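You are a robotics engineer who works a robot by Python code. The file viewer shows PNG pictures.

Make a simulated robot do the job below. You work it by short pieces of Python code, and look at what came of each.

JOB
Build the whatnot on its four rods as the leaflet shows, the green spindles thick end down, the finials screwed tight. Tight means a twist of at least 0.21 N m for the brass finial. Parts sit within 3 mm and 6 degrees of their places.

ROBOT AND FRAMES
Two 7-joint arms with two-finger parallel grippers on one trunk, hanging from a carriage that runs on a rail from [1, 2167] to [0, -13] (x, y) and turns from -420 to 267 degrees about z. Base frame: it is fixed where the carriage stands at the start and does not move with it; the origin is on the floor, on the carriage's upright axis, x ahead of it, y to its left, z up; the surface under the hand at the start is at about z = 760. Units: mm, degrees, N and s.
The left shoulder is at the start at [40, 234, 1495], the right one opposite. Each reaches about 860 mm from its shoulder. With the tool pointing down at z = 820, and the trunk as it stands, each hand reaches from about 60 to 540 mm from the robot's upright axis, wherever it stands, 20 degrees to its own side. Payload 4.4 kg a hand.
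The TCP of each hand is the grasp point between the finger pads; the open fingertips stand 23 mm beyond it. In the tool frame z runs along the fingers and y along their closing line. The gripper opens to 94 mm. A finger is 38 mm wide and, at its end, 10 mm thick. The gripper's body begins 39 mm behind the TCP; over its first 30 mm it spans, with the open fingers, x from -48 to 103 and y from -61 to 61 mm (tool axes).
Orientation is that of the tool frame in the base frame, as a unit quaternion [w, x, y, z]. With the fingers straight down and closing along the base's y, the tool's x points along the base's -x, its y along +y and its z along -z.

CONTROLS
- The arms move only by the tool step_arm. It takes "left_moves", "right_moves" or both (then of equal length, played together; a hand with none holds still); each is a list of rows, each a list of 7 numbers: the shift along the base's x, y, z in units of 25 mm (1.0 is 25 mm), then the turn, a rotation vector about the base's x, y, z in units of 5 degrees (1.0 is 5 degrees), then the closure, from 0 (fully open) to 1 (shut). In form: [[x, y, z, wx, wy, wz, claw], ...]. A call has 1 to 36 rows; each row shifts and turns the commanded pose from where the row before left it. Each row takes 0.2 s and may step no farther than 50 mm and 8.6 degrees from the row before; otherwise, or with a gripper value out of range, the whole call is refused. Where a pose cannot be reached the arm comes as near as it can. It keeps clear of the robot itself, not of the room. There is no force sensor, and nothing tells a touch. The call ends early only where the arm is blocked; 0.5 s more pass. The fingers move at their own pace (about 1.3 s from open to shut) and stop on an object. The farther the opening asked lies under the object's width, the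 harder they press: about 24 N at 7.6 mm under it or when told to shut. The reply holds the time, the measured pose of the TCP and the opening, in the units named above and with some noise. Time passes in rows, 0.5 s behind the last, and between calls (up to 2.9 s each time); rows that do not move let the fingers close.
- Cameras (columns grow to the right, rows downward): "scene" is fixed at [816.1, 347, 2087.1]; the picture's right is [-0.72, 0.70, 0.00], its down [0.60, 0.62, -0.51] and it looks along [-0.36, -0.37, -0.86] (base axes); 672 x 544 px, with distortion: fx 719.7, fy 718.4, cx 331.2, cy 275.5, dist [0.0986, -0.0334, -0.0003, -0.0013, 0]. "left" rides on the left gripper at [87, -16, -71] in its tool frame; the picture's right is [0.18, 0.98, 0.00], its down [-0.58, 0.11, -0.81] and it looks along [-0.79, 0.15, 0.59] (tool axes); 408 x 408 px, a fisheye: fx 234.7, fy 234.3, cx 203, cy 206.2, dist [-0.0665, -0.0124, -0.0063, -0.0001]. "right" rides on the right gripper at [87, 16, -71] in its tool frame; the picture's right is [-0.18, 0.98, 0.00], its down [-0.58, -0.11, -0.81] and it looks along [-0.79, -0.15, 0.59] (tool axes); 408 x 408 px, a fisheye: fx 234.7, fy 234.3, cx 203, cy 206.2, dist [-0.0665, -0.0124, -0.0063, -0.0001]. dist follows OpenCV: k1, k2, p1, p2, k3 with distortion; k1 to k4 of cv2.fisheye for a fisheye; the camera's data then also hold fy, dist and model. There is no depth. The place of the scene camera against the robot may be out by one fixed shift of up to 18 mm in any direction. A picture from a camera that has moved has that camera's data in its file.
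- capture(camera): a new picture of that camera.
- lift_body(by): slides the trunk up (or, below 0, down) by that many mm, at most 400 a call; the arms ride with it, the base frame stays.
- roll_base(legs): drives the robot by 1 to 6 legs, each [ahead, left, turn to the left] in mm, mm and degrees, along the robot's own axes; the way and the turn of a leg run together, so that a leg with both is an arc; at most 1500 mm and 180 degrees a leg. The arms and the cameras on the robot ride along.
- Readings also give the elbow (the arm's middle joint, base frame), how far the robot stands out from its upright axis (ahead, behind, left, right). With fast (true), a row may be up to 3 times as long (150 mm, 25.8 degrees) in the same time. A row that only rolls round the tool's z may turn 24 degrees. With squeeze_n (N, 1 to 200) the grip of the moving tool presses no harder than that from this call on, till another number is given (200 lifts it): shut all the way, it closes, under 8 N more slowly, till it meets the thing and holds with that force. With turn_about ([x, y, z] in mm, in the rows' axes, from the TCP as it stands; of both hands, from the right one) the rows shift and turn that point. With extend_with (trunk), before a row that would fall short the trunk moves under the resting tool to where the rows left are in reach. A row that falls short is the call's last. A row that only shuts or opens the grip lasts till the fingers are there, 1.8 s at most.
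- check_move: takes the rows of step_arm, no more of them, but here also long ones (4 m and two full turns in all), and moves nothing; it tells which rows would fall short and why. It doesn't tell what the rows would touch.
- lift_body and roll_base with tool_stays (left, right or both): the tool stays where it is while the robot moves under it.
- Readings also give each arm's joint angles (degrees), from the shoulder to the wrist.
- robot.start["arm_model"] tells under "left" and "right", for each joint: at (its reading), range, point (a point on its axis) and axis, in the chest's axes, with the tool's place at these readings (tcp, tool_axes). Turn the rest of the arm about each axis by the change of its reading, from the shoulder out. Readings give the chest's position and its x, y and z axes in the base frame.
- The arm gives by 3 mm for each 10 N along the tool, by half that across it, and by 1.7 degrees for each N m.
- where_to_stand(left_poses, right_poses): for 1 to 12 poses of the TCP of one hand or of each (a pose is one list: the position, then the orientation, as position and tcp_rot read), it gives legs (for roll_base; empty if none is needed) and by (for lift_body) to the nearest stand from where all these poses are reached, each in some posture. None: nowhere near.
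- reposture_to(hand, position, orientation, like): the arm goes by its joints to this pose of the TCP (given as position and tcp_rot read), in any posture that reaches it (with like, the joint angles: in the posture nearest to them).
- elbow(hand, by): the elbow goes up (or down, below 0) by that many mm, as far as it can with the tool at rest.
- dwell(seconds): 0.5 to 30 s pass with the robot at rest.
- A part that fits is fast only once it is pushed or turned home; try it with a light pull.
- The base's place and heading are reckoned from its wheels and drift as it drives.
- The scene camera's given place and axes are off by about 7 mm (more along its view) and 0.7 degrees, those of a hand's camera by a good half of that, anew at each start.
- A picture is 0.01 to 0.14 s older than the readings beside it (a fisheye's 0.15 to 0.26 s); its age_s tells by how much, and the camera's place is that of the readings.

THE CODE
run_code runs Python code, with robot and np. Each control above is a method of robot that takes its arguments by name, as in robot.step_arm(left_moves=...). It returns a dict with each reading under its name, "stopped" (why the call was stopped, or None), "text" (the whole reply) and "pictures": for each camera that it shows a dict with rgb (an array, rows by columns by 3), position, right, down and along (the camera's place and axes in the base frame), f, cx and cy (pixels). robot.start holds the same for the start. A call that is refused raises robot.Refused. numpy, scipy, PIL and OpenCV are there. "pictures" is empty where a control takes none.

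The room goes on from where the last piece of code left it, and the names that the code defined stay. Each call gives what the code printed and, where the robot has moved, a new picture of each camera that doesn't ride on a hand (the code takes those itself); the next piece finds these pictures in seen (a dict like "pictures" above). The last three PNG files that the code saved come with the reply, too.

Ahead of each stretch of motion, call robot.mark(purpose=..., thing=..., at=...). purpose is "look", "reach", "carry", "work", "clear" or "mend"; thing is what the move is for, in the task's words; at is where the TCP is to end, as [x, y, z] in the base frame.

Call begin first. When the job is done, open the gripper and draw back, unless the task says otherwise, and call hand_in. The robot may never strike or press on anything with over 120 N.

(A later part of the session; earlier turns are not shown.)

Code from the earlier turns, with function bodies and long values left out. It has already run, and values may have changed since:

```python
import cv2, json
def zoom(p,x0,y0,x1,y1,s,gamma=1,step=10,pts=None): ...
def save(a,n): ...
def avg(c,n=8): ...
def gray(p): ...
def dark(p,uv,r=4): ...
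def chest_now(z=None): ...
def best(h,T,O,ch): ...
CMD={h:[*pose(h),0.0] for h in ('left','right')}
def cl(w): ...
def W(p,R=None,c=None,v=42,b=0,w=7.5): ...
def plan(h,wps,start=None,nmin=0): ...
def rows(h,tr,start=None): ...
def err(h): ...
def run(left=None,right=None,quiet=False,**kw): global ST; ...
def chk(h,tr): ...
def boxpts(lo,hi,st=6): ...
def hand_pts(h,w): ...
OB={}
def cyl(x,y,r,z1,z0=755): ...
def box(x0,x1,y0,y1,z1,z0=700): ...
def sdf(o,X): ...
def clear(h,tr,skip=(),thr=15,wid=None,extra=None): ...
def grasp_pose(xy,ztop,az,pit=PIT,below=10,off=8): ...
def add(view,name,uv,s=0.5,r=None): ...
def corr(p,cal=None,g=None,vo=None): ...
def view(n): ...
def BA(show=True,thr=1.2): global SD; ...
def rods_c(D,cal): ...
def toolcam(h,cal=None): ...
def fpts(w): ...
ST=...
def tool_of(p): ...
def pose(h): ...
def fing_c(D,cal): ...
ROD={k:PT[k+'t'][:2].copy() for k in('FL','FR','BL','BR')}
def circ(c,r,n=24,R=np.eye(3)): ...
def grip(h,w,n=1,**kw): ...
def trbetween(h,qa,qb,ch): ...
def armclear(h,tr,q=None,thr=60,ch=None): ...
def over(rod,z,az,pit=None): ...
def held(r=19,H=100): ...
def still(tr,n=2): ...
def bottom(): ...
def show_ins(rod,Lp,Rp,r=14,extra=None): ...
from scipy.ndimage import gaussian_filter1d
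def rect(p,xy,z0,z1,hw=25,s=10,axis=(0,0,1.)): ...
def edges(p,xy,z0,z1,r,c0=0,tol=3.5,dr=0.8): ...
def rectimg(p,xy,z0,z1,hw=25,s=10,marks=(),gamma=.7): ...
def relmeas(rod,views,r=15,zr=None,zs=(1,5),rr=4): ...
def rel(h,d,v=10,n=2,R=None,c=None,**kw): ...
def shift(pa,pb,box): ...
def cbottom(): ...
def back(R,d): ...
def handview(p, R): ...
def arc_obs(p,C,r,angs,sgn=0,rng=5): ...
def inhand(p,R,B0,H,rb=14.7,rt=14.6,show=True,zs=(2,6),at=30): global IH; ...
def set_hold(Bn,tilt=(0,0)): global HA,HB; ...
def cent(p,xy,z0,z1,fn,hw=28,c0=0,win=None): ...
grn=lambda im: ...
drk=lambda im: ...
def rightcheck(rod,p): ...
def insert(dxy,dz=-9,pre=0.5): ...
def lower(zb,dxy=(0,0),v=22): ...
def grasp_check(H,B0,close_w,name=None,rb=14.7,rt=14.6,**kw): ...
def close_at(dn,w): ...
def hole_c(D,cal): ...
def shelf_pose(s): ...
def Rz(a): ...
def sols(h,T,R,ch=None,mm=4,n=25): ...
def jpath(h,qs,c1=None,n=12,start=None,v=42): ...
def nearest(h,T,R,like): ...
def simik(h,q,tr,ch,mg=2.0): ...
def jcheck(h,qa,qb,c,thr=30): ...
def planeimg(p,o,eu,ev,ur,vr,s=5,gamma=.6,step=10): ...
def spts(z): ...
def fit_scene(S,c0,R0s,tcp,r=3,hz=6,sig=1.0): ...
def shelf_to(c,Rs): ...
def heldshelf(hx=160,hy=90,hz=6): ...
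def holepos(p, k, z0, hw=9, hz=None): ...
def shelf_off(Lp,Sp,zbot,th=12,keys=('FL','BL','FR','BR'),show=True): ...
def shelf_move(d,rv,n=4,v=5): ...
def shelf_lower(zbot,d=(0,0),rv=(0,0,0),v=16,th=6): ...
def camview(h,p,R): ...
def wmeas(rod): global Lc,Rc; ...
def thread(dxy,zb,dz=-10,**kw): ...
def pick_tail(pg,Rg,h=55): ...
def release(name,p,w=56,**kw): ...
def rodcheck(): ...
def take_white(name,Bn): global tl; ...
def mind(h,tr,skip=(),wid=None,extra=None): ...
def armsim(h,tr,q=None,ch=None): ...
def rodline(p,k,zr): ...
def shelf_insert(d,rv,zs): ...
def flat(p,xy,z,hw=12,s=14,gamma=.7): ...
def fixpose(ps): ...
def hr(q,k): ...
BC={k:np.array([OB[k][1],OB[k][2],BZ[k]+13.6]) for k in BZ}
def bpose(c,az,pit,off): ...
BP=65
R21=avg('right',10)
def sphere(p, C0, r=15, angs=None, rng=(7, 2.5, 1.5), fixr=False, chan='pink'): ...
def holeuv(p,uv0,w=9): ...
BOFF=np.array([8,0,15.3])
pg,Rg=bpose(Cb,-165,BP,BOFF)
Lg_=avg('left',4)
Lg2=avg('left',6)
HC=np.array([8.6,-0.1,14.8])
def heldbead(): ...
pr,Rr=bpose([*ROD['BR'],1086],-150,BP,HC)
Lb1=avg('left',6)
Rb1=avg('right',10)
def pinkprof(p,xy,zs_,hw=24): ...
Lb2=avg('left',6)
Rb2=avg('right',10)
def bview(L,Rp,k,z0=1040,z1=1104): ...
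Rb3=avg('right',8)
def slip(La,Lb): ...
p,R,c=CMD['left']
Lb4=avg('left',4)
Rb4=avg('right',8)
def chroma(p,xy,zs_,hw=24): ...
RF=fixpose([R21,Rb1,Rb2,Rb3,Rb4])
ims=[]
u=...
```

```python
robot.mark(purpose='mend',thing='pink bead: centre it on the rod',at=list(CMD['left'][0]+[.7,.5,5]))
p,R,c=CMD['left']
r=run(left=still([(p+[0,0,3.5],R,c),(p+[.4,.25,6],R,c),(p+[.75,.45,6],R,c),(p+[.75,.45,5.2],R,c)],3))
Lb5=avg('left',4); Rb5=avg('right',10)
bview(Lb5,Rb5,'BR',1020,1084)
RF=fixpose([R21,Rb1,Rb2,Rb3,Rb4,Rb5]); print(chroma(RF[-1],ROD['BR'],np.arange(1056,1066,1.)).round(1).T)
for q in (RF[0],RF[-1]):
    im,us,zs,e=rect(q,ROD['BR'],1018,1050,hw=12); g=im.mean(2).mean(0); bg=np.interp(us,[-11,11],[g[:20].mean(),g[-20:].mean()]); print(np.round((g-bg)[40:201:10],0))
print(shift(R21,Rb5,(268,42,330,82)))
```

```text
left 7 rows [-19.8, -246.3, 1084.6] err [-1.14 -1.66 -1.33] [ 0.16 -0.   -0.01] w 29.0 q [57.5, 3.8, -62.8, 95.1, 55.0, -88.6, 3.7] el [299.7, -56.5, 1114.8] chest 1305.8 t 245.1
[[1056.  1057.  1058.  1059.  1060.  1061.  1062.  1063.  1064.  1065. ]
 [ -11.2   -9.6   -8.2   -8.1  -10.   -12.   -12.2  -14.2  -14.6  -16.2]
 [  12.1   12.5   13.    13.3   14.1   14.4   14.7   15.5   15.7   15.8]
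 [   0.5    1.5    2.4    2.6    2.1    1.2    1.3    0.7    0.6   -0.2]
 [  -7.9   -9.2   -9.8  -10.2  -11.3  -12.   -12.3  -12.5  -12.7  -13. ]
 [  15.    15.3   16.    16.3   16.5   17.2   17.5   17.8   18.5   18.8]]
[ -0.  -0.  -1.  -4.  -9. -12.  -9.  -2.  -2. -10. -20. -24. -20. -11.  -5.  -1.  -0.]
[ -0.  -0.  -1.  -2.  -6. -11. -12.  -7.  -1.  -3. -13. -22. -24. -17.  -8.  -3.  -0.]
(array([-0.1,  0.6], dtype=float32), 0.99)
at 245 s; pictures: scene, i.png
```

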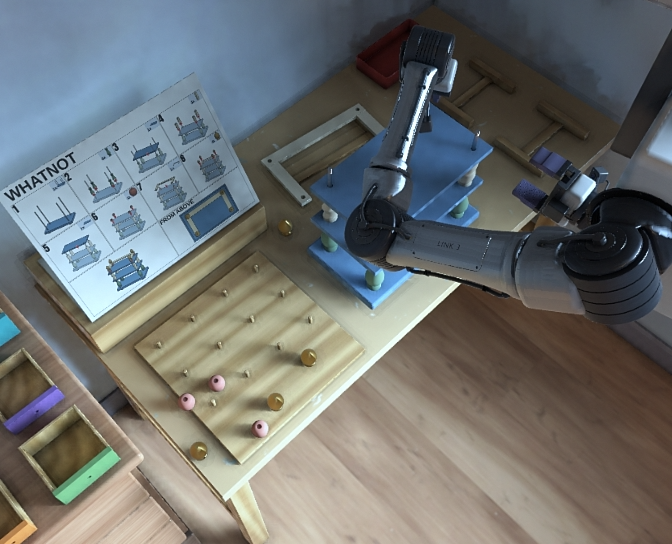

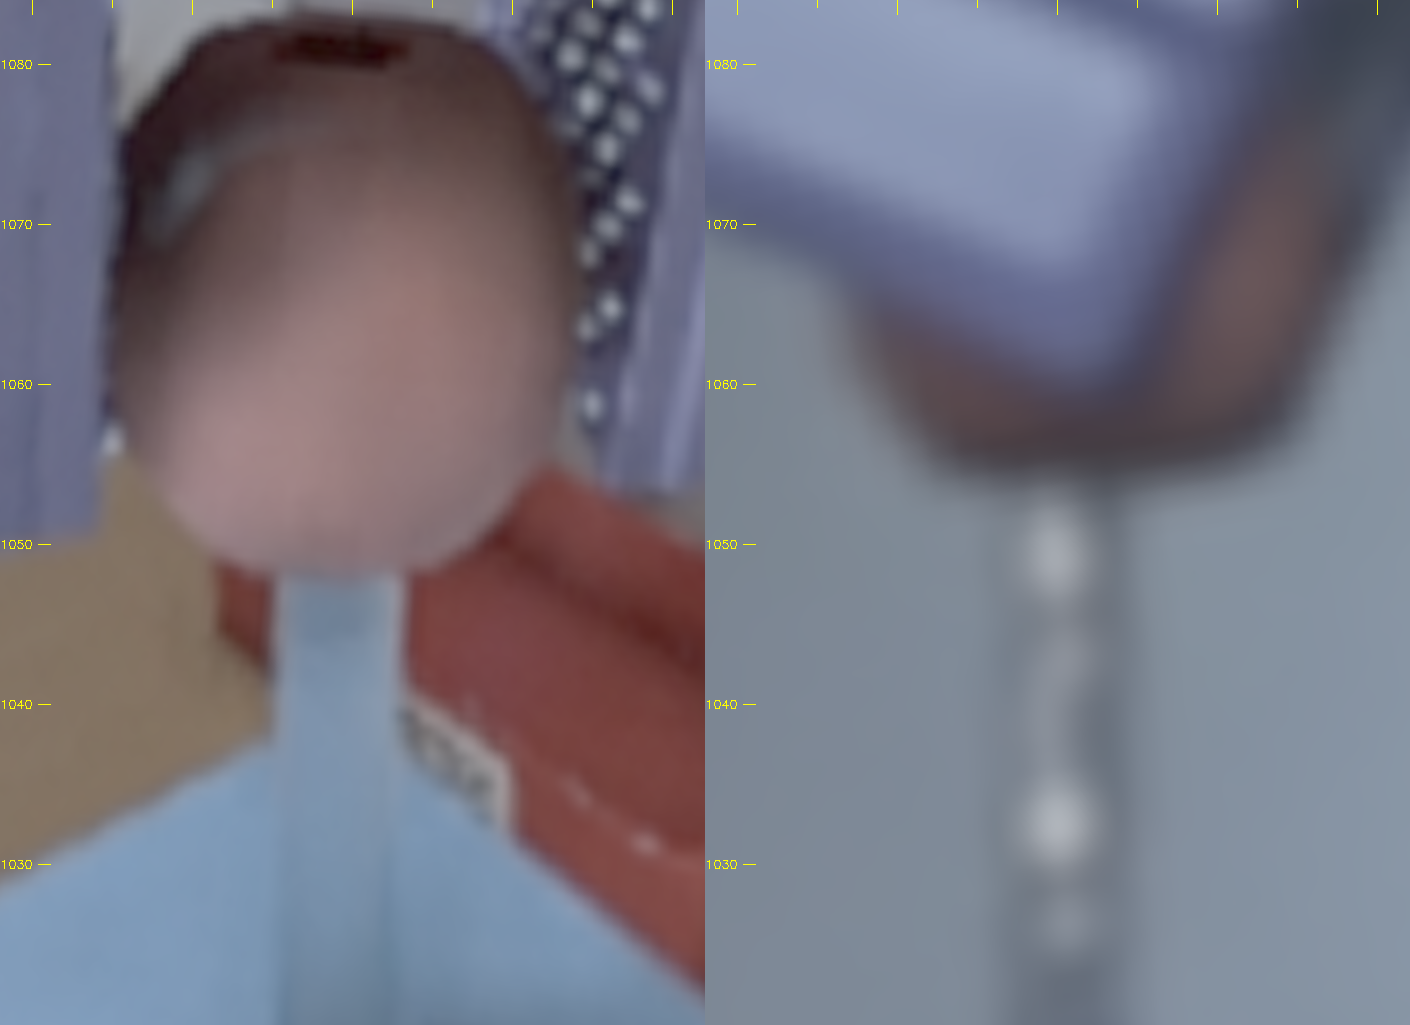

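```python
robot.mark(purpose='carry',thing='pink bead down the back right rod',at=list(CMD['left'][0]-[0,0,39]))
p,R,c=CMD['left']; z0=ST['left_position'][2]
r=run(left=still([(p+[0,0,z],R,c) for z in (-.7,-1.6,-3,-5.5)],1))
dz=r['left_position'][2]-z0; print('went',dz)
if dz<-3.5:
    tr=plan('left',[W(p+[0,0,-30],v=11),W(p+[0,0,-37.5],v=5)])
    r=run(left=still(tr,2))
Lb6=avg('left',4); Rb6=avg('right',8); bview(Lb6,Rb6,'BR',1005,1069)
```

```text
left 5 rows [-20.0, -247.3, 1077.2] err [-0.74 -2.85 -2.94] [0.02 0.01 0.  ] w 29.0 q [57.1, 3.9, -63.0, 94.6, 54.7, -88.0, 3.3] el [301.6, -53.7, 1111.8] chest 1305.6 t 246.4
went -7.399999999999864
left 7 rows [-18.6, -248.3, 1047.2] err [ 0.91 -1.56 -1.03] [-0.07  0.09 -0.01] w 29.0 q [54.7, 4.5, -64.5, 93.4, 52.8, -85.0, 1.9] el [303.9, -45.2, 1100.1] chest 1305.8 t 247.9
at 248 s; pictures: scene, i.png
```

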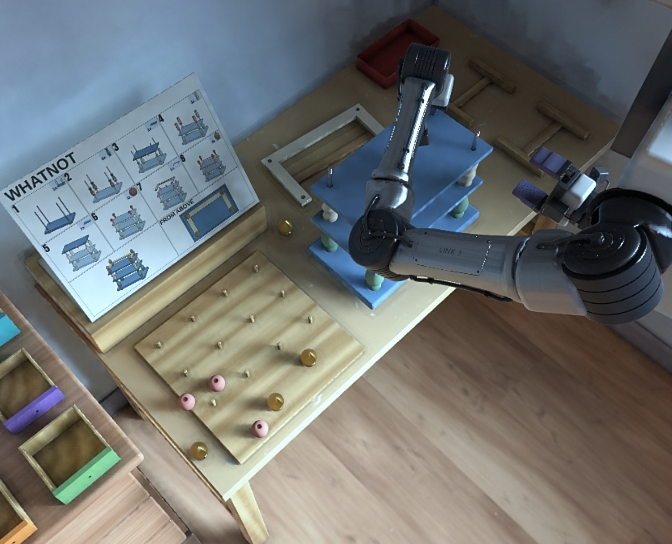

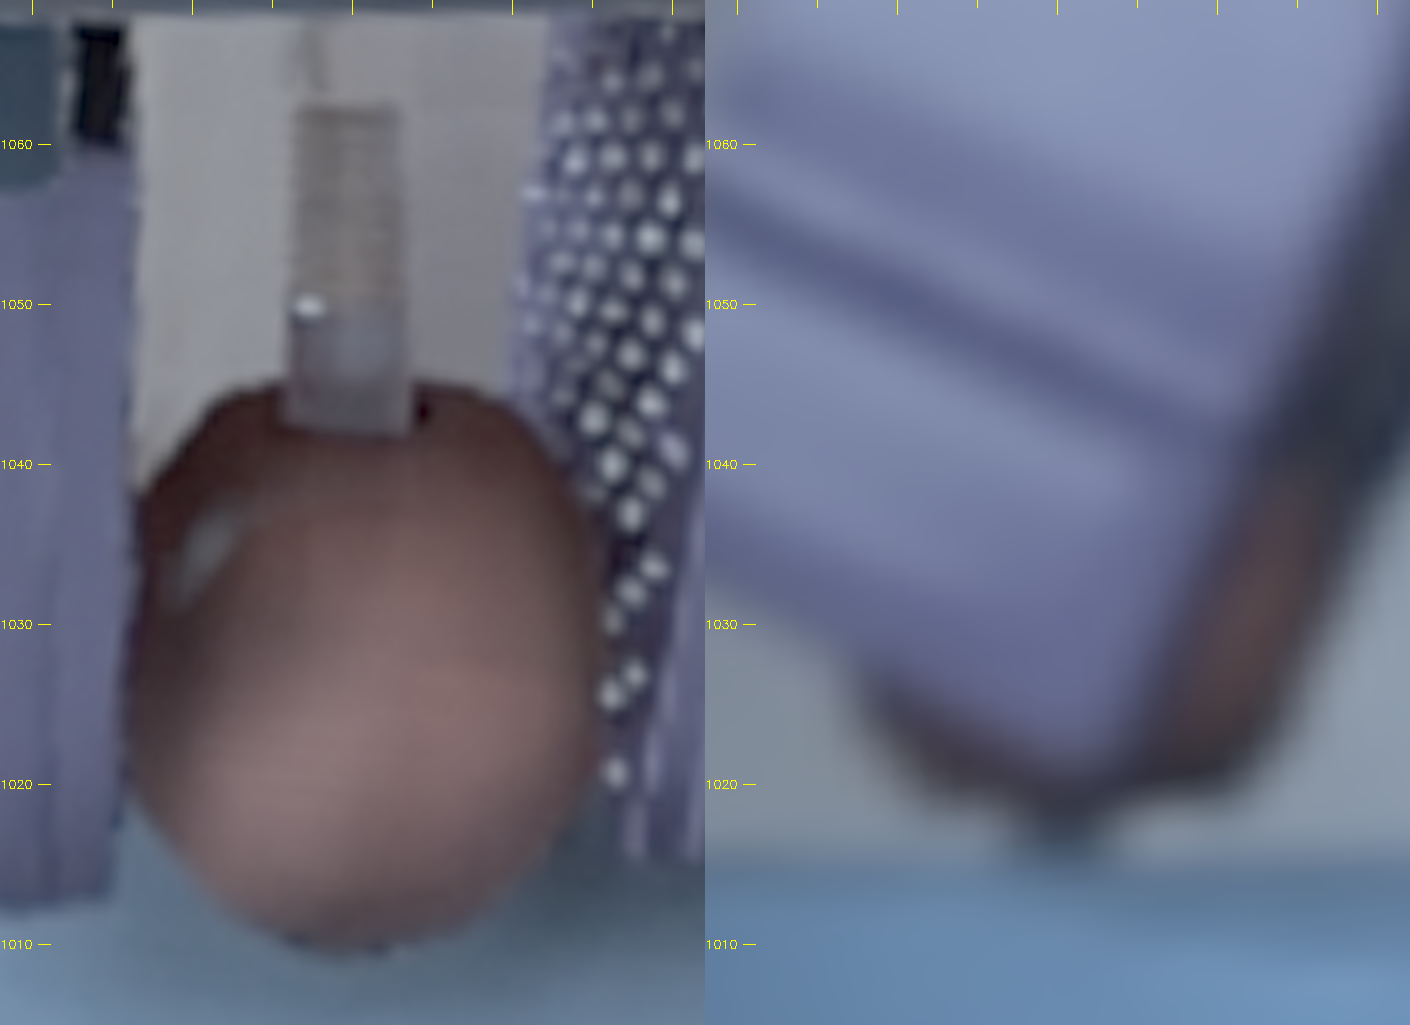

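```python
def minclear(h,p,R,w,skip=()):
    hp=hand_pts(h,w); best=(1e9,)
    for k,Pn in hp.items():
        X=Pn@R.T+p
        for n,o in OB.items():
            if n in skip: continue
            d=sdf(o,X).min()
            if d<best[0]: best=(round(float(d),1),n,k)
    return best
for k in ('b2','b3','b4'): BC[k][2]=784.3; OB[k]=cyl(BC[k][0],BC[k][1],16,800)
for i,x in enumerate((385,469,554,638)):
    for j,y in enumerate((-329,-244,-160)): OB[f'peg{i}{j}']=cyl(x,y,4,787)
for b,sk in (('b3',()),('b2',('b3',)),('b4',('b3','b2'))):
    print(b,[(az,minclear('left',*bpose(BC[b],az,BP,(8.5,0,14.8)),44,skip=(b,'board','table')+sk)) for az in range(-170,-39,15)])
```

```text
b3 [(-170, (18.4, 'f3', 'fing')), (-155, (17.1, 'f3', 'fing')), (-140, (10.2, 'f3', 'fing')), (-125, (2.8, 'f3', 'fing')), (-110, (1.3, 'f3', 'fing')), (-95, (3.6, 'f3', 'fing')), (-80, (7.1, 'f3', 'fing')), (-65, (6.8, 'f3', 'fing')), (-50, (2.5, 'f3', 'fing'))]
b2 [(-170, (13.6, 'peg32', 'fing')), (-155, (13.4, 'f4', 'cam')), (-140, (9.7, 'b4', 'fing')), (-125, (8.5, 'b4', 'fing')), (-110, (11.8, 'b4', 'fing')), (-95, (9.1, 'peg32', 'fing')), (-80, (-0.0, 'f3', 'cam')), (-65, (-2.0, 'f3', 'cam')), (-50, (0.8, 'peg32', 'fing'))]
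b4 [(-170, (5.5, 'peg32', 'fing')), (-155, (11.4, 'peg32', 'fing')), (-140, (14.0, 'f4', 'cam')), (-125, (11.8, 'f4', 'cam')), (-110, (9.6, 'peg32', 'fing')), (-95, (14.2, 'peg32', 'fing')), (-80, (13.8, 'peg31', 'fing')), (-65, (16.5, 'f3', 'cam')), (-50, (13.8, 'f3', 'cam'))]
at 248 s; pictures: none, as the robot has not moved
```

```python
def to_bead(b,az,via=None):
    global pg,Rg
    p,R,c=CMD['left']; pg,Rg=bpose(BC[b],az,BP,BOFF); pre=pg+[0,0,42]
    wp=[W(p+[0,0,25],v=18,b=10),W(p+back(R,18)+[0,0,70],b=30)]
    if p[0]<150: wp+=[W([310,(p[1]-130)/2,1128],b=60)]
    wp+=[W(pre+[-40,0,150] if via is None else via,Rg,b=70),W(pre+[0,0,25],v=34,b=15),W(pre,v=16)]
    return plan('left',wp,start=(p,R,cl(44)))
BOFF=np.array([8.5,0,14.8])
p,R,c=CMD['left']; CMD_save=CMD['left']
tr=to_bead('b3',-160); clear('left',tr,thr=22); armclear('left',tr,thr=40); mind('left',tr)
run(left=[(p+[0,0,-1.6],R,c),(p+[0,0,-2.8],R,c),(p+[0,0,-2.8],R,c)],quiet=True)
robot.mark(purpose='clear',thing='pink bead',at=list(p+[0,0,70])); grip('left',44)
Lb7=avg('left',3)
robot.mark(purpose='reach',thing='second pink bead',at=list(pg))
r=run(left=still(tr,2))
Lp=avg('left',5); Rb7=avg('right',8)
s=sphere(Lp,BC['b3'],r=16); t=(784.3-s['o'][2])/s['v'][2]; print(s['C'],s['o']+t*s['v'],s['rms'])
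save(zoom(Lp,140,50,280,170,6,.7,pts=s['U']),'a.png'); bview(Lb7,Rb7,'BR',1005,1069)
```

```text
clear: {('BR', 'fing'): (16.4, 1), ('shelf2', 'fing'): (13.3, 0), ('b3', 'fing'): (16.0, 23)}
arm: {('FL', 'fore'): (28, 0), ('FL', 'elb'): (30, 0), ('shelf2', 'elb'): (34, 0)} margins [83. 27. 83. 29. 65. 21. 76.] end q [ 19.  61. -37.  68.  96. -68. -96.] elbow [ 567.  242. 1127.]
gate 13.3 False 304.0 True
left 1 rows [-19.6, -248.5, 1043.7] err [ 0.43 -2.14 -2.96] [-0.08 -0.01 -0.04] w 44.4 q [54.4, 4.4, -64.7, 93.1, 52.5, -84.7, 1.8] el [303.8, -45.5, 1099.4] chest 1305.8 t 249.8
left 26 rows [609.8, -61.7, 842.5] err [-0.83 -2.74 -1.5 ] [ 0.11  0.17 -0.02] w 44.4 q [19.2, 60.1, -35.8, 67.3, 94.7, -68.6, -96.3] el [565.8, 239.6, 1122.9] chest 1305.8 t 255.4
[609.79 -55.34 784.61] [609.45 -55.51 784.3 ] 0.5953393187752306
at 255 s; pictures: scene, a.png, i.png
```

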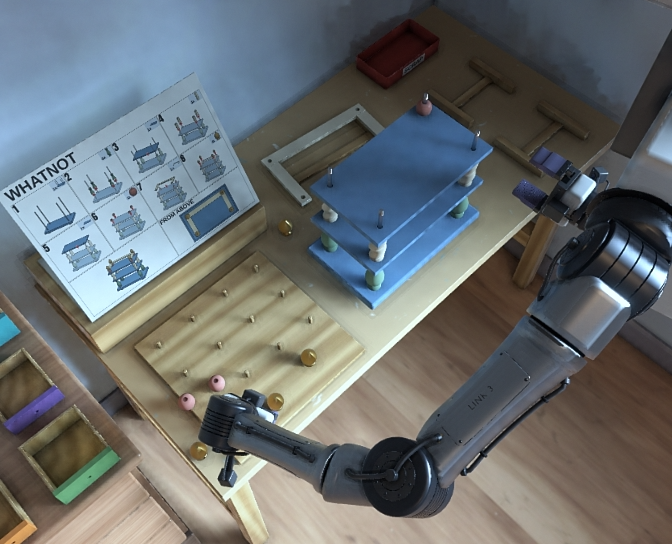

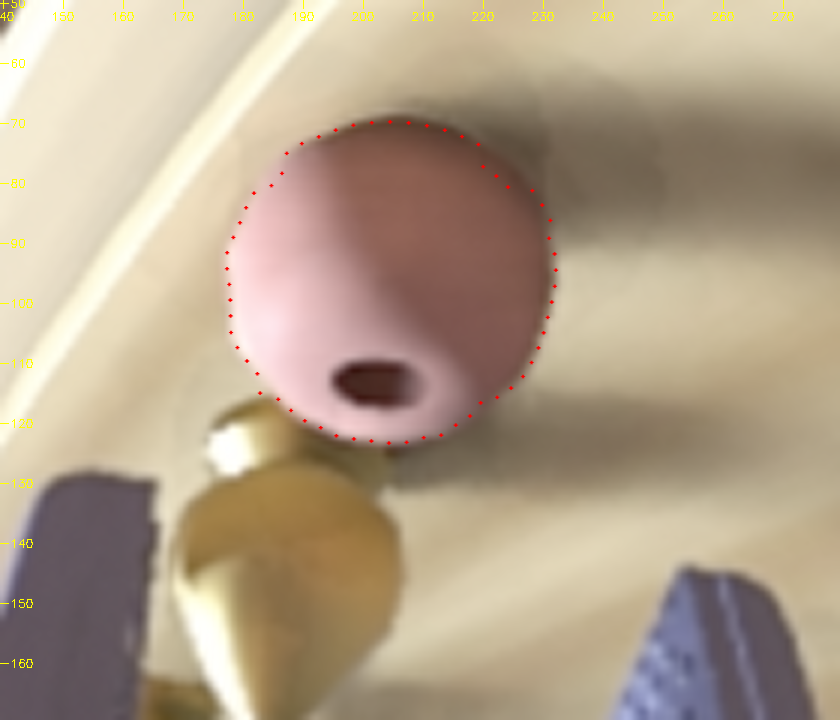

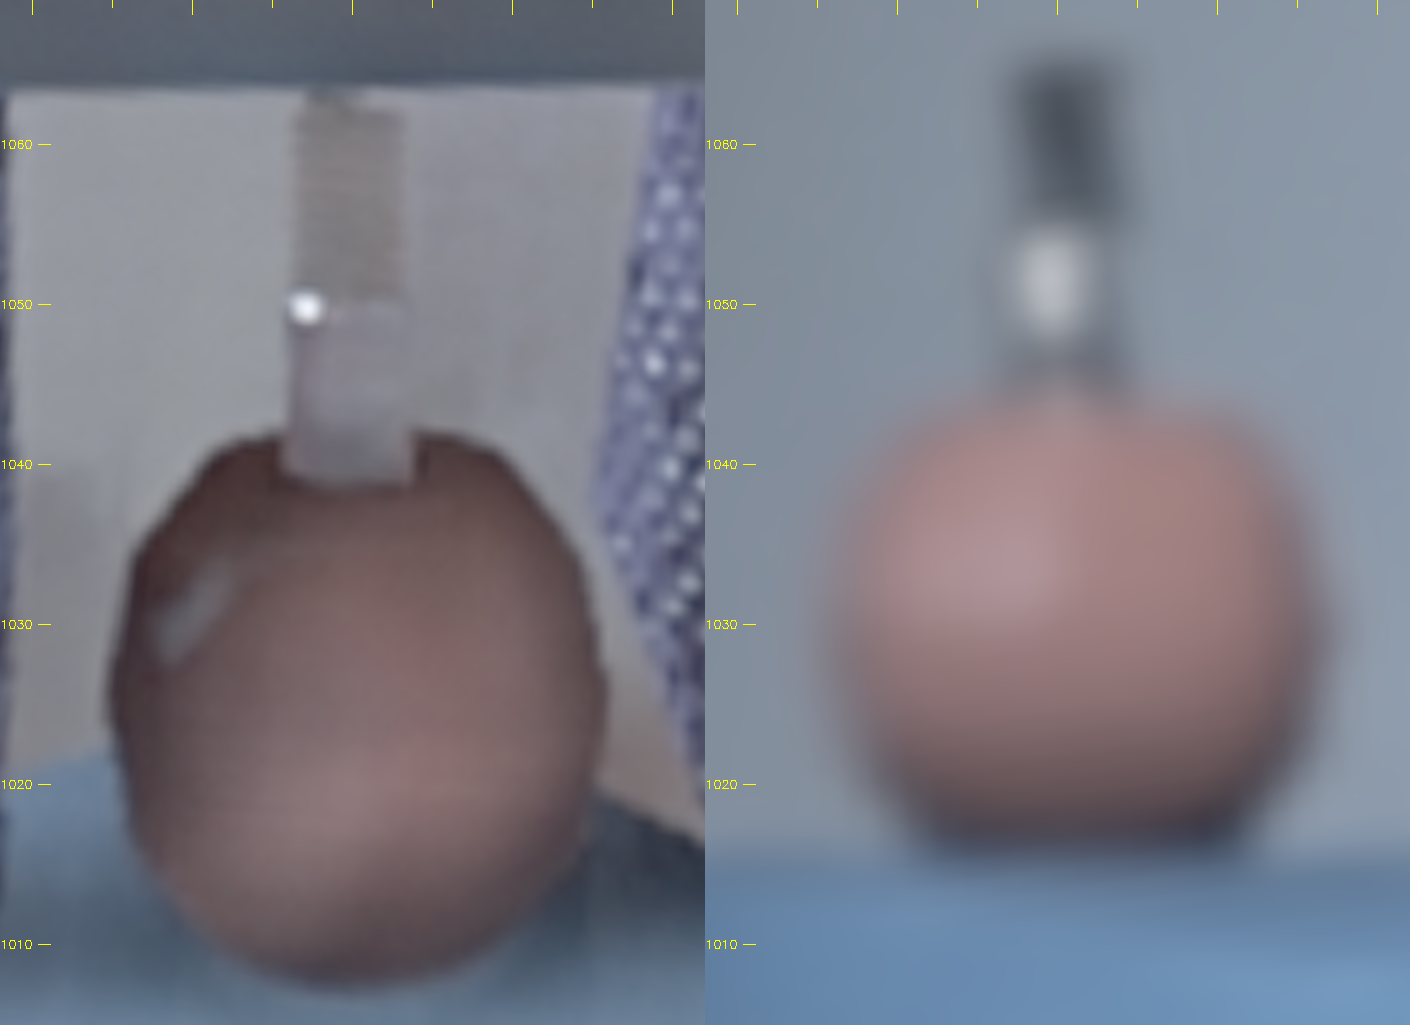

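```python
def take_bead(b,az,Lp,C=None):
    global HC,Lg_,Lg2
    if C is None:
        s=sphere(Lp,BC[b],r=16); t=(BC[b][2]-s['o'][2])/s['v'][2]; C=s['o']+t*s['v']; print('bead',C,s['C'])
    e=tool_of(Lp)[0]-CMD['left'][0]; pg,Rg=bpose(C,az,BP,BOFF)
    print(minclear('left',pg,Rg,44,skip=(b,'board','table')),e)
    run(left=still(plan('left',[W(pg-e+[0,0,20],v=16,b=8),W(pg-e,v=9)]),1))
    Lg_=avg('left',3); s=sphere(handview(Lg_,Rg),Rg@BOFF,r=16); d=Rg.T@s['C']-BOFF; print('in tool',Rg.T@s['C'],s['rms'])
    if np.abs(d).max()>4: save(zoom(Lg_,120,80,300,240,6,.7,pts=s['U']),'a.png'); return False
    dd=Rg@d; dd=np.array([0,0,np.clip(dd[2],-2,2)])*(abs(dd[2])>1.0)+Rg[:,1]*d[1]*(abs(d[1])>.6)
    p,R,c=CMD['left']; run(left=([(p+dd,R,c)] if np.abs(dd).max()>0 else [])+[(p+dd,R,cl(20))])
    Lg2=avg('left',4); s=sphere(handview(Lg2,Rg),Rg@BOFF,r=16); HC=Rg.T@s['C']; print('held',HC,holeuv(Lg2,(204,186),5)); OB.pop(b,None)
    save(zoom(Lg2,150,100,270,220,7,.6,pts=s['U']),'a.png'); return True
OB['bBR']=cyl(*ROD['BR'],16,1043,1014)
take_bead('b3',-160,Lp)
```

```text
bead [609.45 -55.51 784.3 ] [609.79 -55.34 784.61]
(21.4, 'f3', 'fing') [-0.84 -2.74 -1.5 ]
left 6 rows [609.9, -54.7, 800.7] err [-0.35 -2.13 -2.12] [ 0.29  0.14 -0.02] w 44.4 q [19.1, 55.8, -36.2, 60.4, 93.7, -66.9, -101.3] el [550.3, 228.7, 1102.3] chest 1305.8 t 256.8
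in tool [ 8.18  0.72 18.26] 0.6122114755317257
left 2 rows [609.9, -55.8, 799.2] err [-0.67 -2.5  -1.14] [ 0.12  0.16 -0.11] w 29.3 q [19.4, 55.3, -36.3, 59.8, 93.5, -67.0, -101.6] el [547.2, 229.4, 1097.7] chest 1305.8 t 257.7
held [10.08 -0.33 11.84] [203.8  189.15]
at 258 s; pictures: scene, a.png
```

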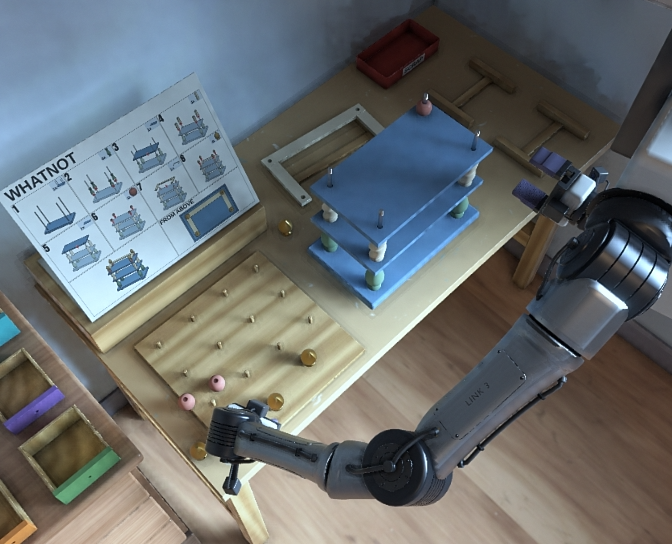

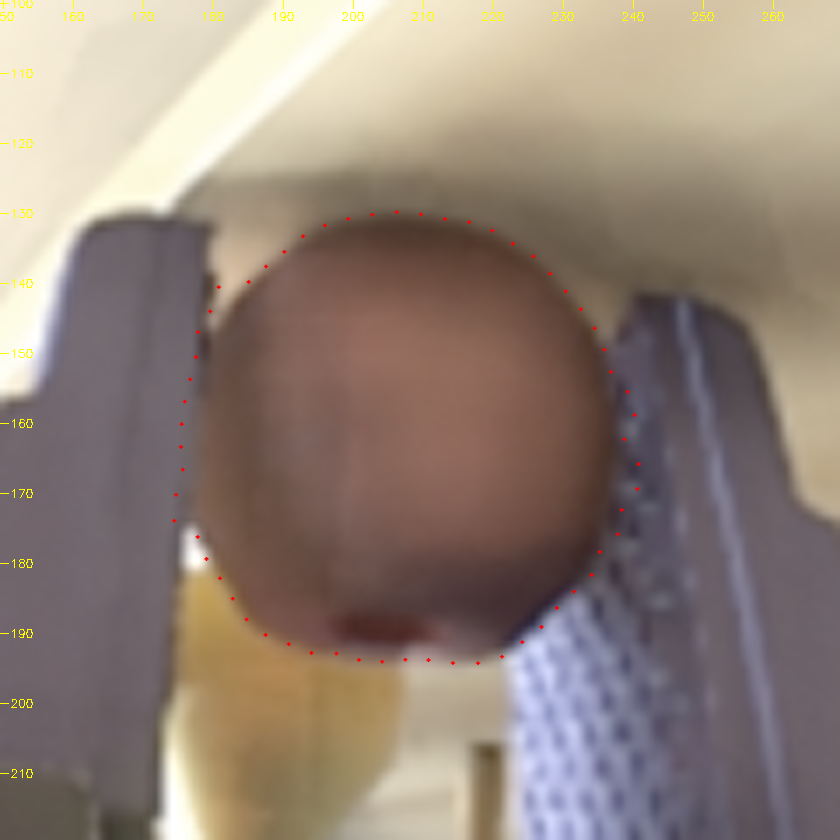

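```python
OB['rhand']=('b',np.array([-140,-5,980]),np.array([25,240,1115]))
HC=np.array([6.0,-0.1,15.5])
def carry_bead(k,az,add=(0.3,1.5),z=1083.5,go=True):
    global Rr
    p,R,c=CMD['left']; pr,Rr=bpose([ROD[k][0]+add[0],ROD[k][1]+add[1],z],az,BP,HC)
    ym=pr[1]*.6+p[1]*.4
    wp=[W(p+[0,0,45],v=22,b=20)]
    if pr[0]<100: wp+=[W([330,ym,1128],Rr,b=90),W(pr+[30,0,28],Rr,b=22),W(pr,v=16)]
    else: wp+=[W([380,ym,1085],Rr,b=70),W(pr+[30,0,30],Rr,b=24),W(pr,v=16)]
    tr=plan('left',wp)
    clear('left',tr[2:],thr=22,extra=heldbead()); armclear('left',tr+plan('left',[W(pr-[0,0,55])],start=tr[-1]),thr=50); mind('left',tr[2:-2],extra=heldbead())
    if not go: return
    robot.mark(purpose='carry',thing='pink bead to the '+{'F':'front','B':'back'}[k[0]]+{'L':' left','R':' right'}[k[1]]+' rod',at=list(pr-[0,0,54]))
    run(left=still(tr,3))
carry_bead('FR',-150,go=False)
```

```text
clear: {('FR', 'part'): (6.8, 20), ('FR', 'fing'): (12.4, 20)}
arm: {('shelf2', 'elb'): (35, 22), ('FL', 'elb'): (47, 22), ('FL', 'fore'): (50, 25)} margins [80. 30. 77.  9. 69. 14. 72.] end q [ 48.  10. -70. 119.  47. -93.  18.] elbow [ 331.   -9. 1062.]
gate 22.8 False 333.0 True
at 258 s; pictures: none, as the robot has not moved
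```

```python
def symc(p,xy,bands,c0=0,tol=4,dmin=5,dmax=14):
    sc=0; cs=np.arange(c0-tol,c0+tol,.1)
    for z0,z1 in bands:
        im,us,zs,e=rect(p,xy,z0,z1,hw=22); f=np.sqrt(np.clip(im,1,None))
        G=np.sqrt(np.linalg.norm(gaussian_filter1d(f,3,axis=1,order=1),axis=2)**2+np.linalg.norm(gaussian_filter1d(f,3,axis=0,order=1),axis=2)**2); G=np.minimum(G,np.percentile(G,93))**1.5
        d=np.arange(int(dmin*10),int(dmax*10)); s_=np.array([(G[:,int(round((c+22)*10))-d]*G[:,int(round((c+22)*10))+d]).sum() for c in cs]); sc=sc+s_/s_.max()
        print('   band',round(z0),round(cs[s_.argmax()],2),end='')
    print(); return cs[sc.argmax()],e
def beadL(L,k):
    t,R=tool_of(L); C=t+R@HC
    c,e=symc(L,ROD[k],[(C[2]-17.5,C[2]-11),(C[2]+9,C[2]+15)]); rr=[edges(L,ROD[k],a,b,4,dr=.4)[0] for a,b in ((1034,1044),(1020,1032))]
    r0=rr[0]+0.1*(rr[0]-rr[1]); print('left: bead',round(c,2),'rod',np.round(rr,2),'e',e,'off',round(c-r0,2),'C',C); return c-r0,e
HC_=HC.copy(); HC=np.array([7.2,-.1,15.4])
for L in (Lb1,Lb2,Lb5): beadL(L,'BR')
HC=HC_
carry_bead('FR',-150)
Lb1=avg('left',6); Rb1=avg('right',10); beadL(Lb1,'FR'); bview(Lb1,Rb1,'FR')
print(chroma(Rb1,ROD['FR'],np.arange(1068,1082,1.)).round(1).T)
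```

```text
band 1067 1.2   band 1093 3.1
left: bead 1.2 rod [-0.7  -0.85] e [ 0.62 -0.78] off 1.89 C [ -21.69 -250.54 1084.08]
   band 1064 -0.4   band 1090 1.7
left: bead -0.3 rod [-0.3 -0.4] e [ 0.63 -0.77] off -0.01 C [ -22.15 -249.09 1081.35]
   band 1050 -0.7   band 1076 1.4
left: bead -0.7 rod [-0.85 -1.  ] e [ 0.63 -0.77] off 0.14 C [ -21.3  -247.72 1067.42]
clear: {('FR', 'part'): (6.8, 20), ('FR', 'fing'): (12.4, 20)}
arm: {('shelf2', 'elb'): (35, 22), ('FL', 'elb'): (47, 22), ('FL', 'fore'): (50, 25)} margins [80. 30. 77.  9. 69. 14. 72.] end q [ 48.  10. -70. 119.  47. -93.  18.] elbow [ 331.   -9. 1062.]
gate 22.8 False 333.0 True
left 26 rows [-19.0, -117.9, 1097.7] err [ 1.62 -1.54 -0.98] [-0.21  0.3   0.03] w 29.3 q [55.1, 9.0, -68.5, 121.0, 53.7, -95.6, 23.4] el [332.4, -38.0, 1101.2] chest 1305.5 t 263.0
   band 1065 2.0   band 1092 1.9
left: bead 2.0 rod [-0.5  -0.45] e [ 0.62 -0.79] off 2.51 C [ -18.46 -118.33 1082.54]
[[1068.  1069.  1070.  1071.  1072.  1073.  1074.  1075.  1076.  1077.  1078.  1079.  1080.  1081. ]
 [ -10.9   -6.1   -6.7   -6.8   -7.8   -6.1   -6.1   -6.5   -7.6   -8.7   -9.2   -9.8   -9.9  -10.2]
 [  14.7   14.8   14.7   14.9   15.6   15.8   16.4   17.6   18.    18.4   18.9   18.9   18.9   18.9]
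 [   1.9    4.4    4.     4.1    3.9    4.9    5.2    5.6    5.2    4.9    4.9    4.6    4.5    4.4]
 [ -17.    -6.1   -6.1   -6.1   -6.1   -6.3   -7.3   -8.2   -9.5  -11.2  -13.5  -15.9  -17.   -17. ]
 [  12.5   12.6   13.4   14.6   15.5   16.3   17.    17.7   18.5   18.9   18.9   18.9   18.9   18.9]]
at 263 s; pictures: scene, i.png
```

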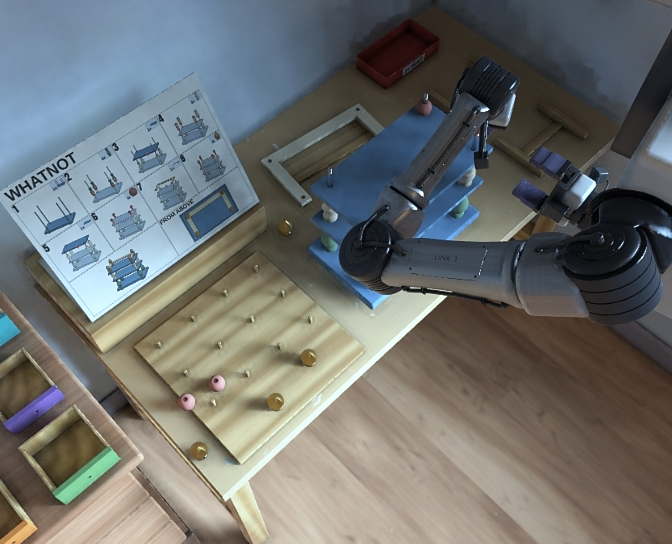

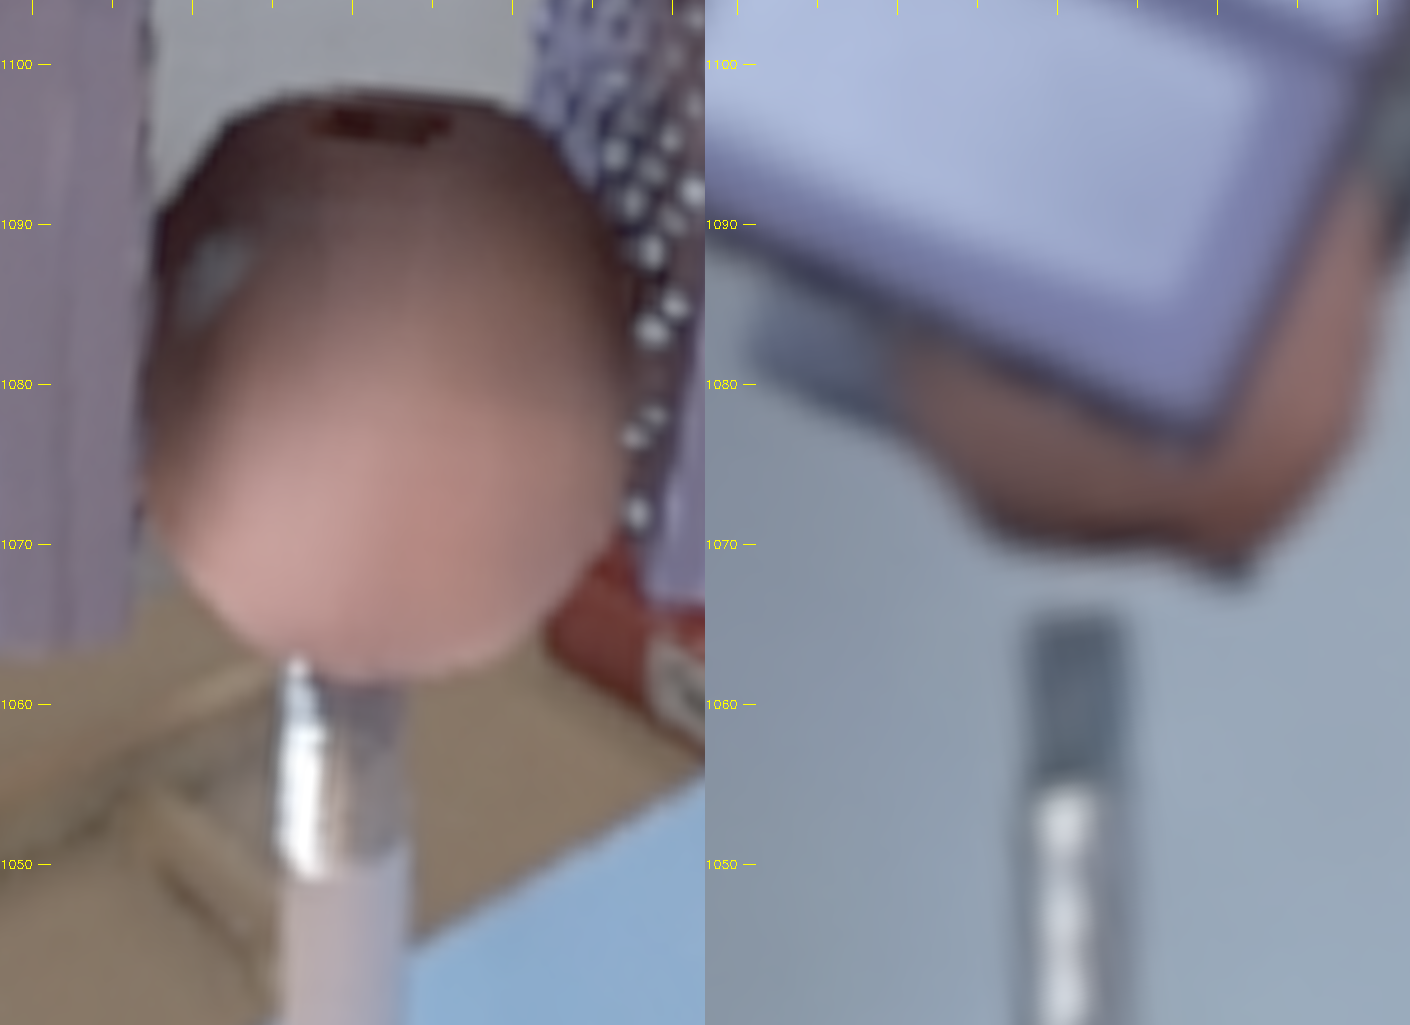

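```python
def beadR(Rp,k,zb,h=(2.5,3.5,4.5),show=True):
    im,us,zs,e=rect(Rp,ROD[k],zb-22,zb+12,hw=26); lum=im.mean(2); ch=im[...,0]-.85*im[...,1]; out=[]
    for dz in h:
        m_=np.abs(zs-zb-dz)<.6; d=gaussian_filter1d(lum[m_].mean(0),5,order=1); dc=gaussian_filter1d(ch[m_].mean(0),5,order=1)
        ml=(us<-4)&(us>-18); mr=(us>6)&(us<20); out.append([us[ml][d[ml].argmin()],us[mr][d[mr].argmax()],us[ml][dc[ml].argmax()],us[mr][dc[mr].argmin()]])
    out=np.array(out); print('right: lumL lumR chrL chrR',out.round(1).tolist(),'lum c',((out[:,0]+out[:,1])/2).round(2),'chr c',((out[:,2]+out[:,3])/2).round(2))
    print('  rod',[np.round(edges(Rp,ROD[k],a,b,4,dr=.6)[:2],2).tolist() for a,b in ((1057,1063),(1042,1050),(1020,1040))],'e',e); return e
def nudge(d,dz,n=3):
    p,R,c=CMD['left']; d=np.array(d,float); dz=np.atleast_1d(dz)
    return run(left=still([(p+[*d,z],R,c) for z in dz],n))
beadR(Rb1,'FR',1070)
nudge((-3.75,0.1),(-.8,-2))
Lb2=avg('left',6); Rb2=avg('right',10); beadL(Lb2,'FR'); beadR(Rb2,'FR',1068); bview(Lb2,Rb2,'FR')
```

```text
right: lumL lumR chrL chrR [[-6.0, 15.9, -4.1, 15.6], [-6.8, 16.6, -5.0, 15.9], [-7.6, 17.3, -6.1, 16.6]] lum c [4.95 4.9  4.85] chr c [5.75 5.45 5.25]
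  rod [[1.2, 3.4], [2.1, 3.4], [1.1, 3.8]] e [0.91 0.41]
left 5 rows [-22.6, -118.0, 1096.6] err [-1.03 -1.79 -2.51] [-0.15  0.32 -0.04] w 29.3 q [55.0, 8.4, -68.9, 120.5, 53.2, -95.4, 23.6] el [327.6, -35.5, 1101.6] chest 1305.5 t 264.1
   band 1061 -2.1   band 1088 -1.9
left: bead -2.0 rod [-1.1  -1.15] e [ 0.65 -0.76] off -0.9 C [ -24.87 -118.47 1078.99]
right: lumL lumR chrL chrR [[-10.2, 11.8, -9.7, 11.3], [-11.2, 12.6, -9.9, 13.1], [-12.0, 13.3, -10.4, 13.1]] lum c [0.8  0.7  0.65] chr c [0.8  1.6  1.35]
  rod [[1.4, 3.4], [2.3, 3.4], [1.3, 3.8]] e [0.91 0.41]
at 264 s; pictures: scene, i.png
```

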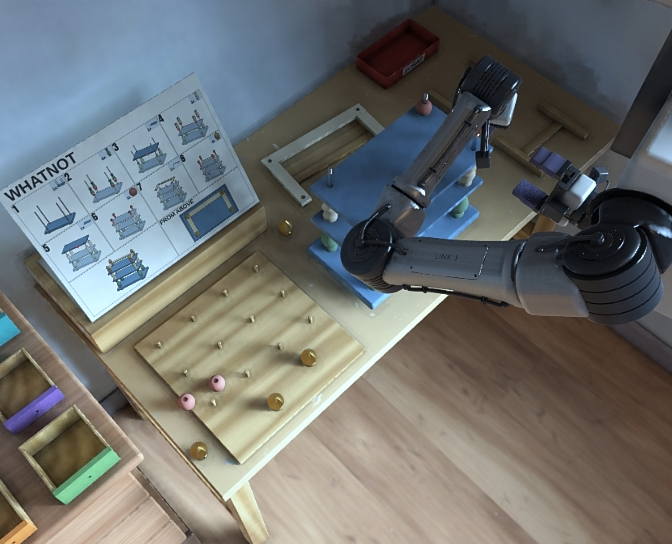

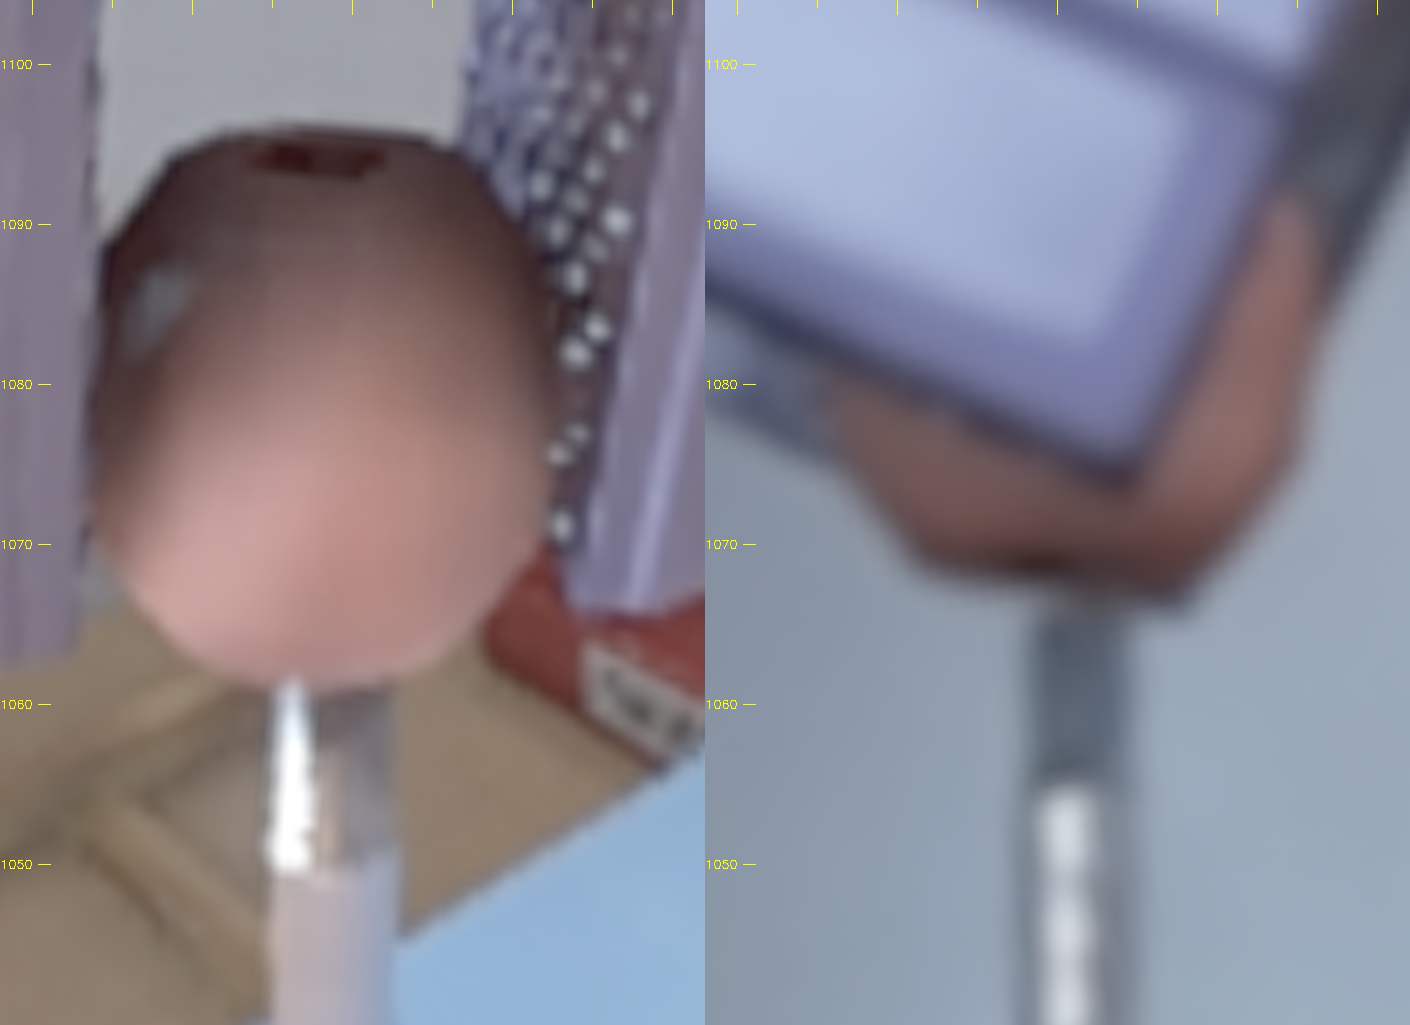

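```python
nudge((0.65,-0.25),(0,-1,-3.5,-7,-10,-11.5))
Lb3=avg('left',6); Rb3=avg('right',10); beadL(Lb3,'FR'); beadR(Rb3,'FR',1056.5); bview(Lb3,Rb3,'FR',1025,1089)
```

```text
left 9 rows [-21.2, -117.1, 1084.8] err [ 0.13 -1.38 -1.59] [-0.2   0.23  0.1 ] w 29.3 q [54.0, 9.0, -69.8, 120.3, 52.1, -94.3, 23.0] el [333.2, -34.2, 1098.7] chest 1305.5 t 266.0
   band 1051 -1.0   band 1077 0.6
left: bead -0.9 rod [-0.5  -0.55] e [ 0.64 -0.77] off -0.4 C [ -23.03 -118.33 1068.41]
right: lumL lumR chrL chrR [[-9.2, 12.9, -7.6, 11.7], [-10.0, 13.6, -8.0, 12.8], [-10.9, 14.5, -8.9, 14.2]] lum c [1.85 1.8  1.8 ] chr c [2.05 2.4  2.65]
  rod [[-3.0, 4.6], [2.3, 3.4], [1.2, 3.8]] e [0.91 0.41]
at 266 s; pictures: scene, i.png
```

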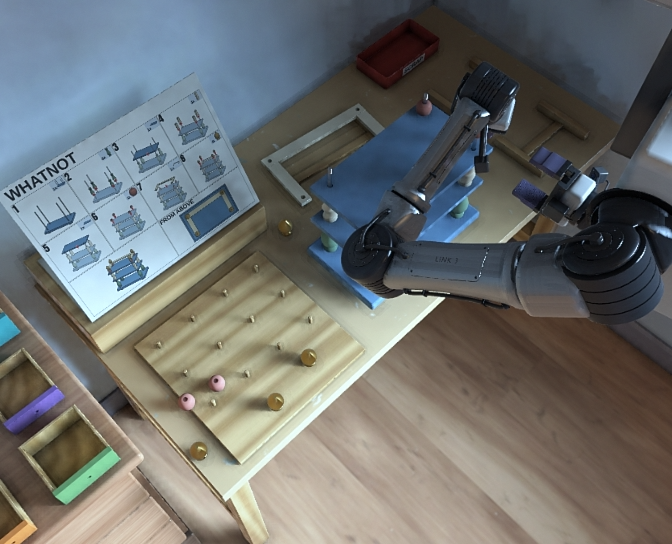

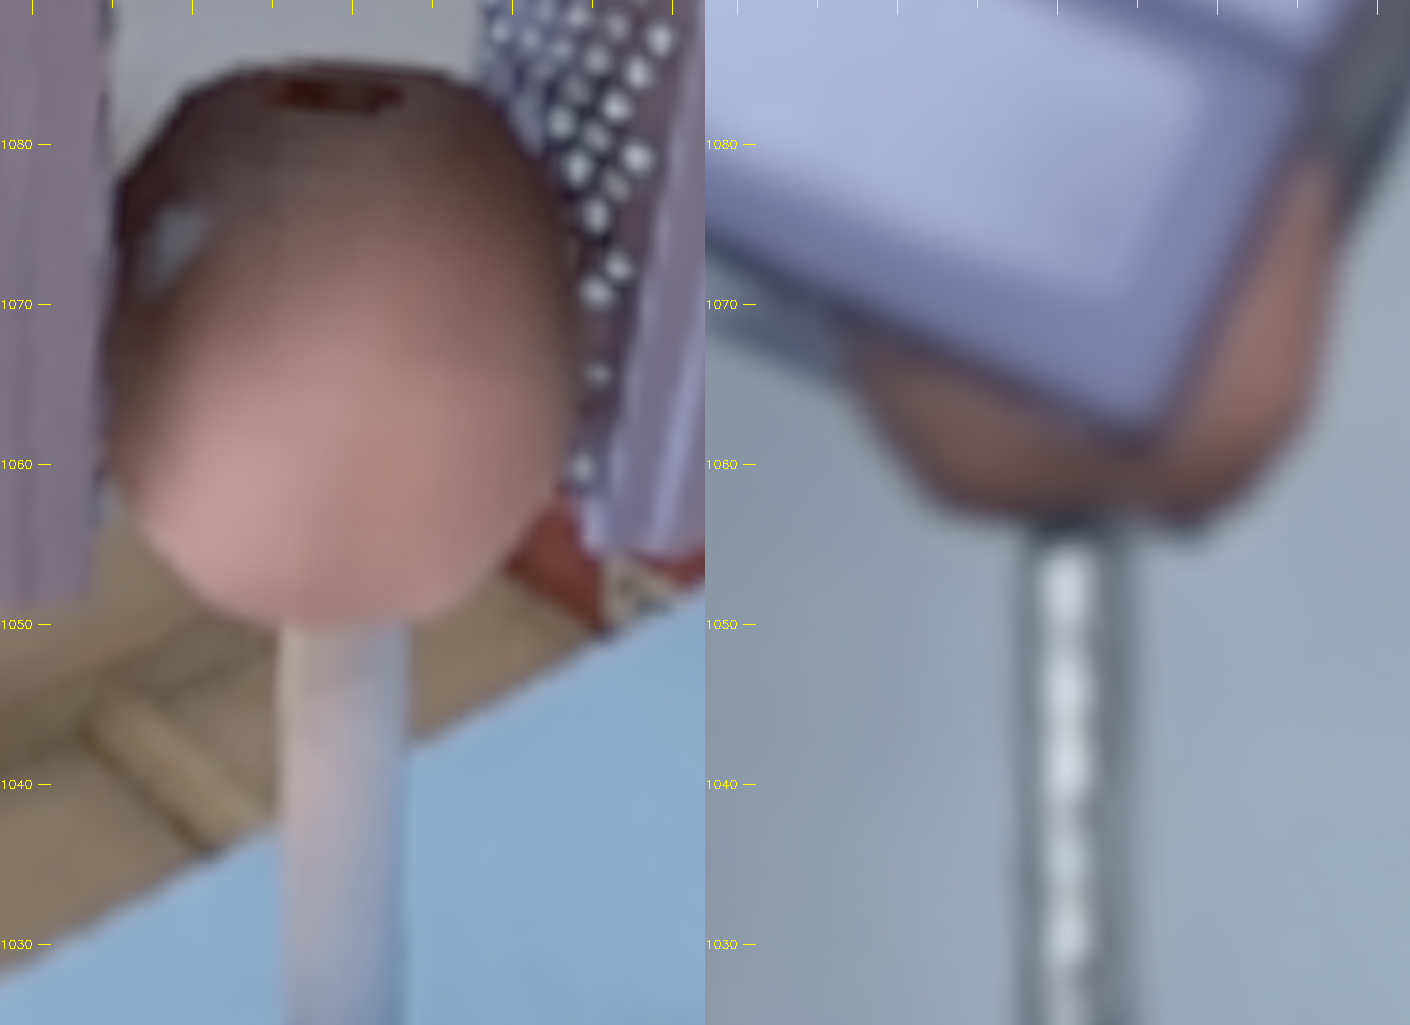

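```python
def passdown(d,gap,k):
    # gap: bottom above the shoulder
    p,R,c=CMD['left']; z0=ST['left_position'][2]; d=np.array(d,float); zb0=bead_zb
    zs=[0,-.5*gap,-gap-.3,-gap-1.8,-gap-4.5]
    r=run(left=still([(p+[*d,z],R,c) for z in zs],1)); dz=r['left_position'][2]-z0; print('went',dz,'of',zs[-1])
    if dz>zs[-1]+2.3: print('CAUGHT?'); return False
    tot=-(gap+39.0)
    run(left=still(plan('left',[W(p+[*d,tot+8],v=11),W(p+[*d,tot],v=5)]),1)); return True
bead_zb=1056.5
ok=passdown((-.15,-.45),1.8,'FR')
Lb4=avg('left',4); Rb4=avg('right',8); bview(Lb4,Rb4,'FR',1005,1069)
```

```text
left 6 rows [-23.4, -118.5, 1078.7] err [ 0.11 -2.16 -1.16] [-0.13  0.17  0.01] w 29.3 q [53.5, 9.1, -70.2, 119.8, 51.4, -93.6, 22.6] el [332.5, -30.3, 1090.6] chest 1305.5 t 267.3
went -6.099999999999909 of -6.3
left 7 rows [-21.8, -118.1, 1042.7] err [-1.42 -1.75 -2.46] [-0.13  0.18  0.07] w 29.3 q [50.8, 10.4, -72.8, 118.0, 48.0, -89.9, 20.7] el [336.3, -18.5, 1075.7] chest 1305.5 t 268.9
at 269 s; pictures: scene, i.png
```

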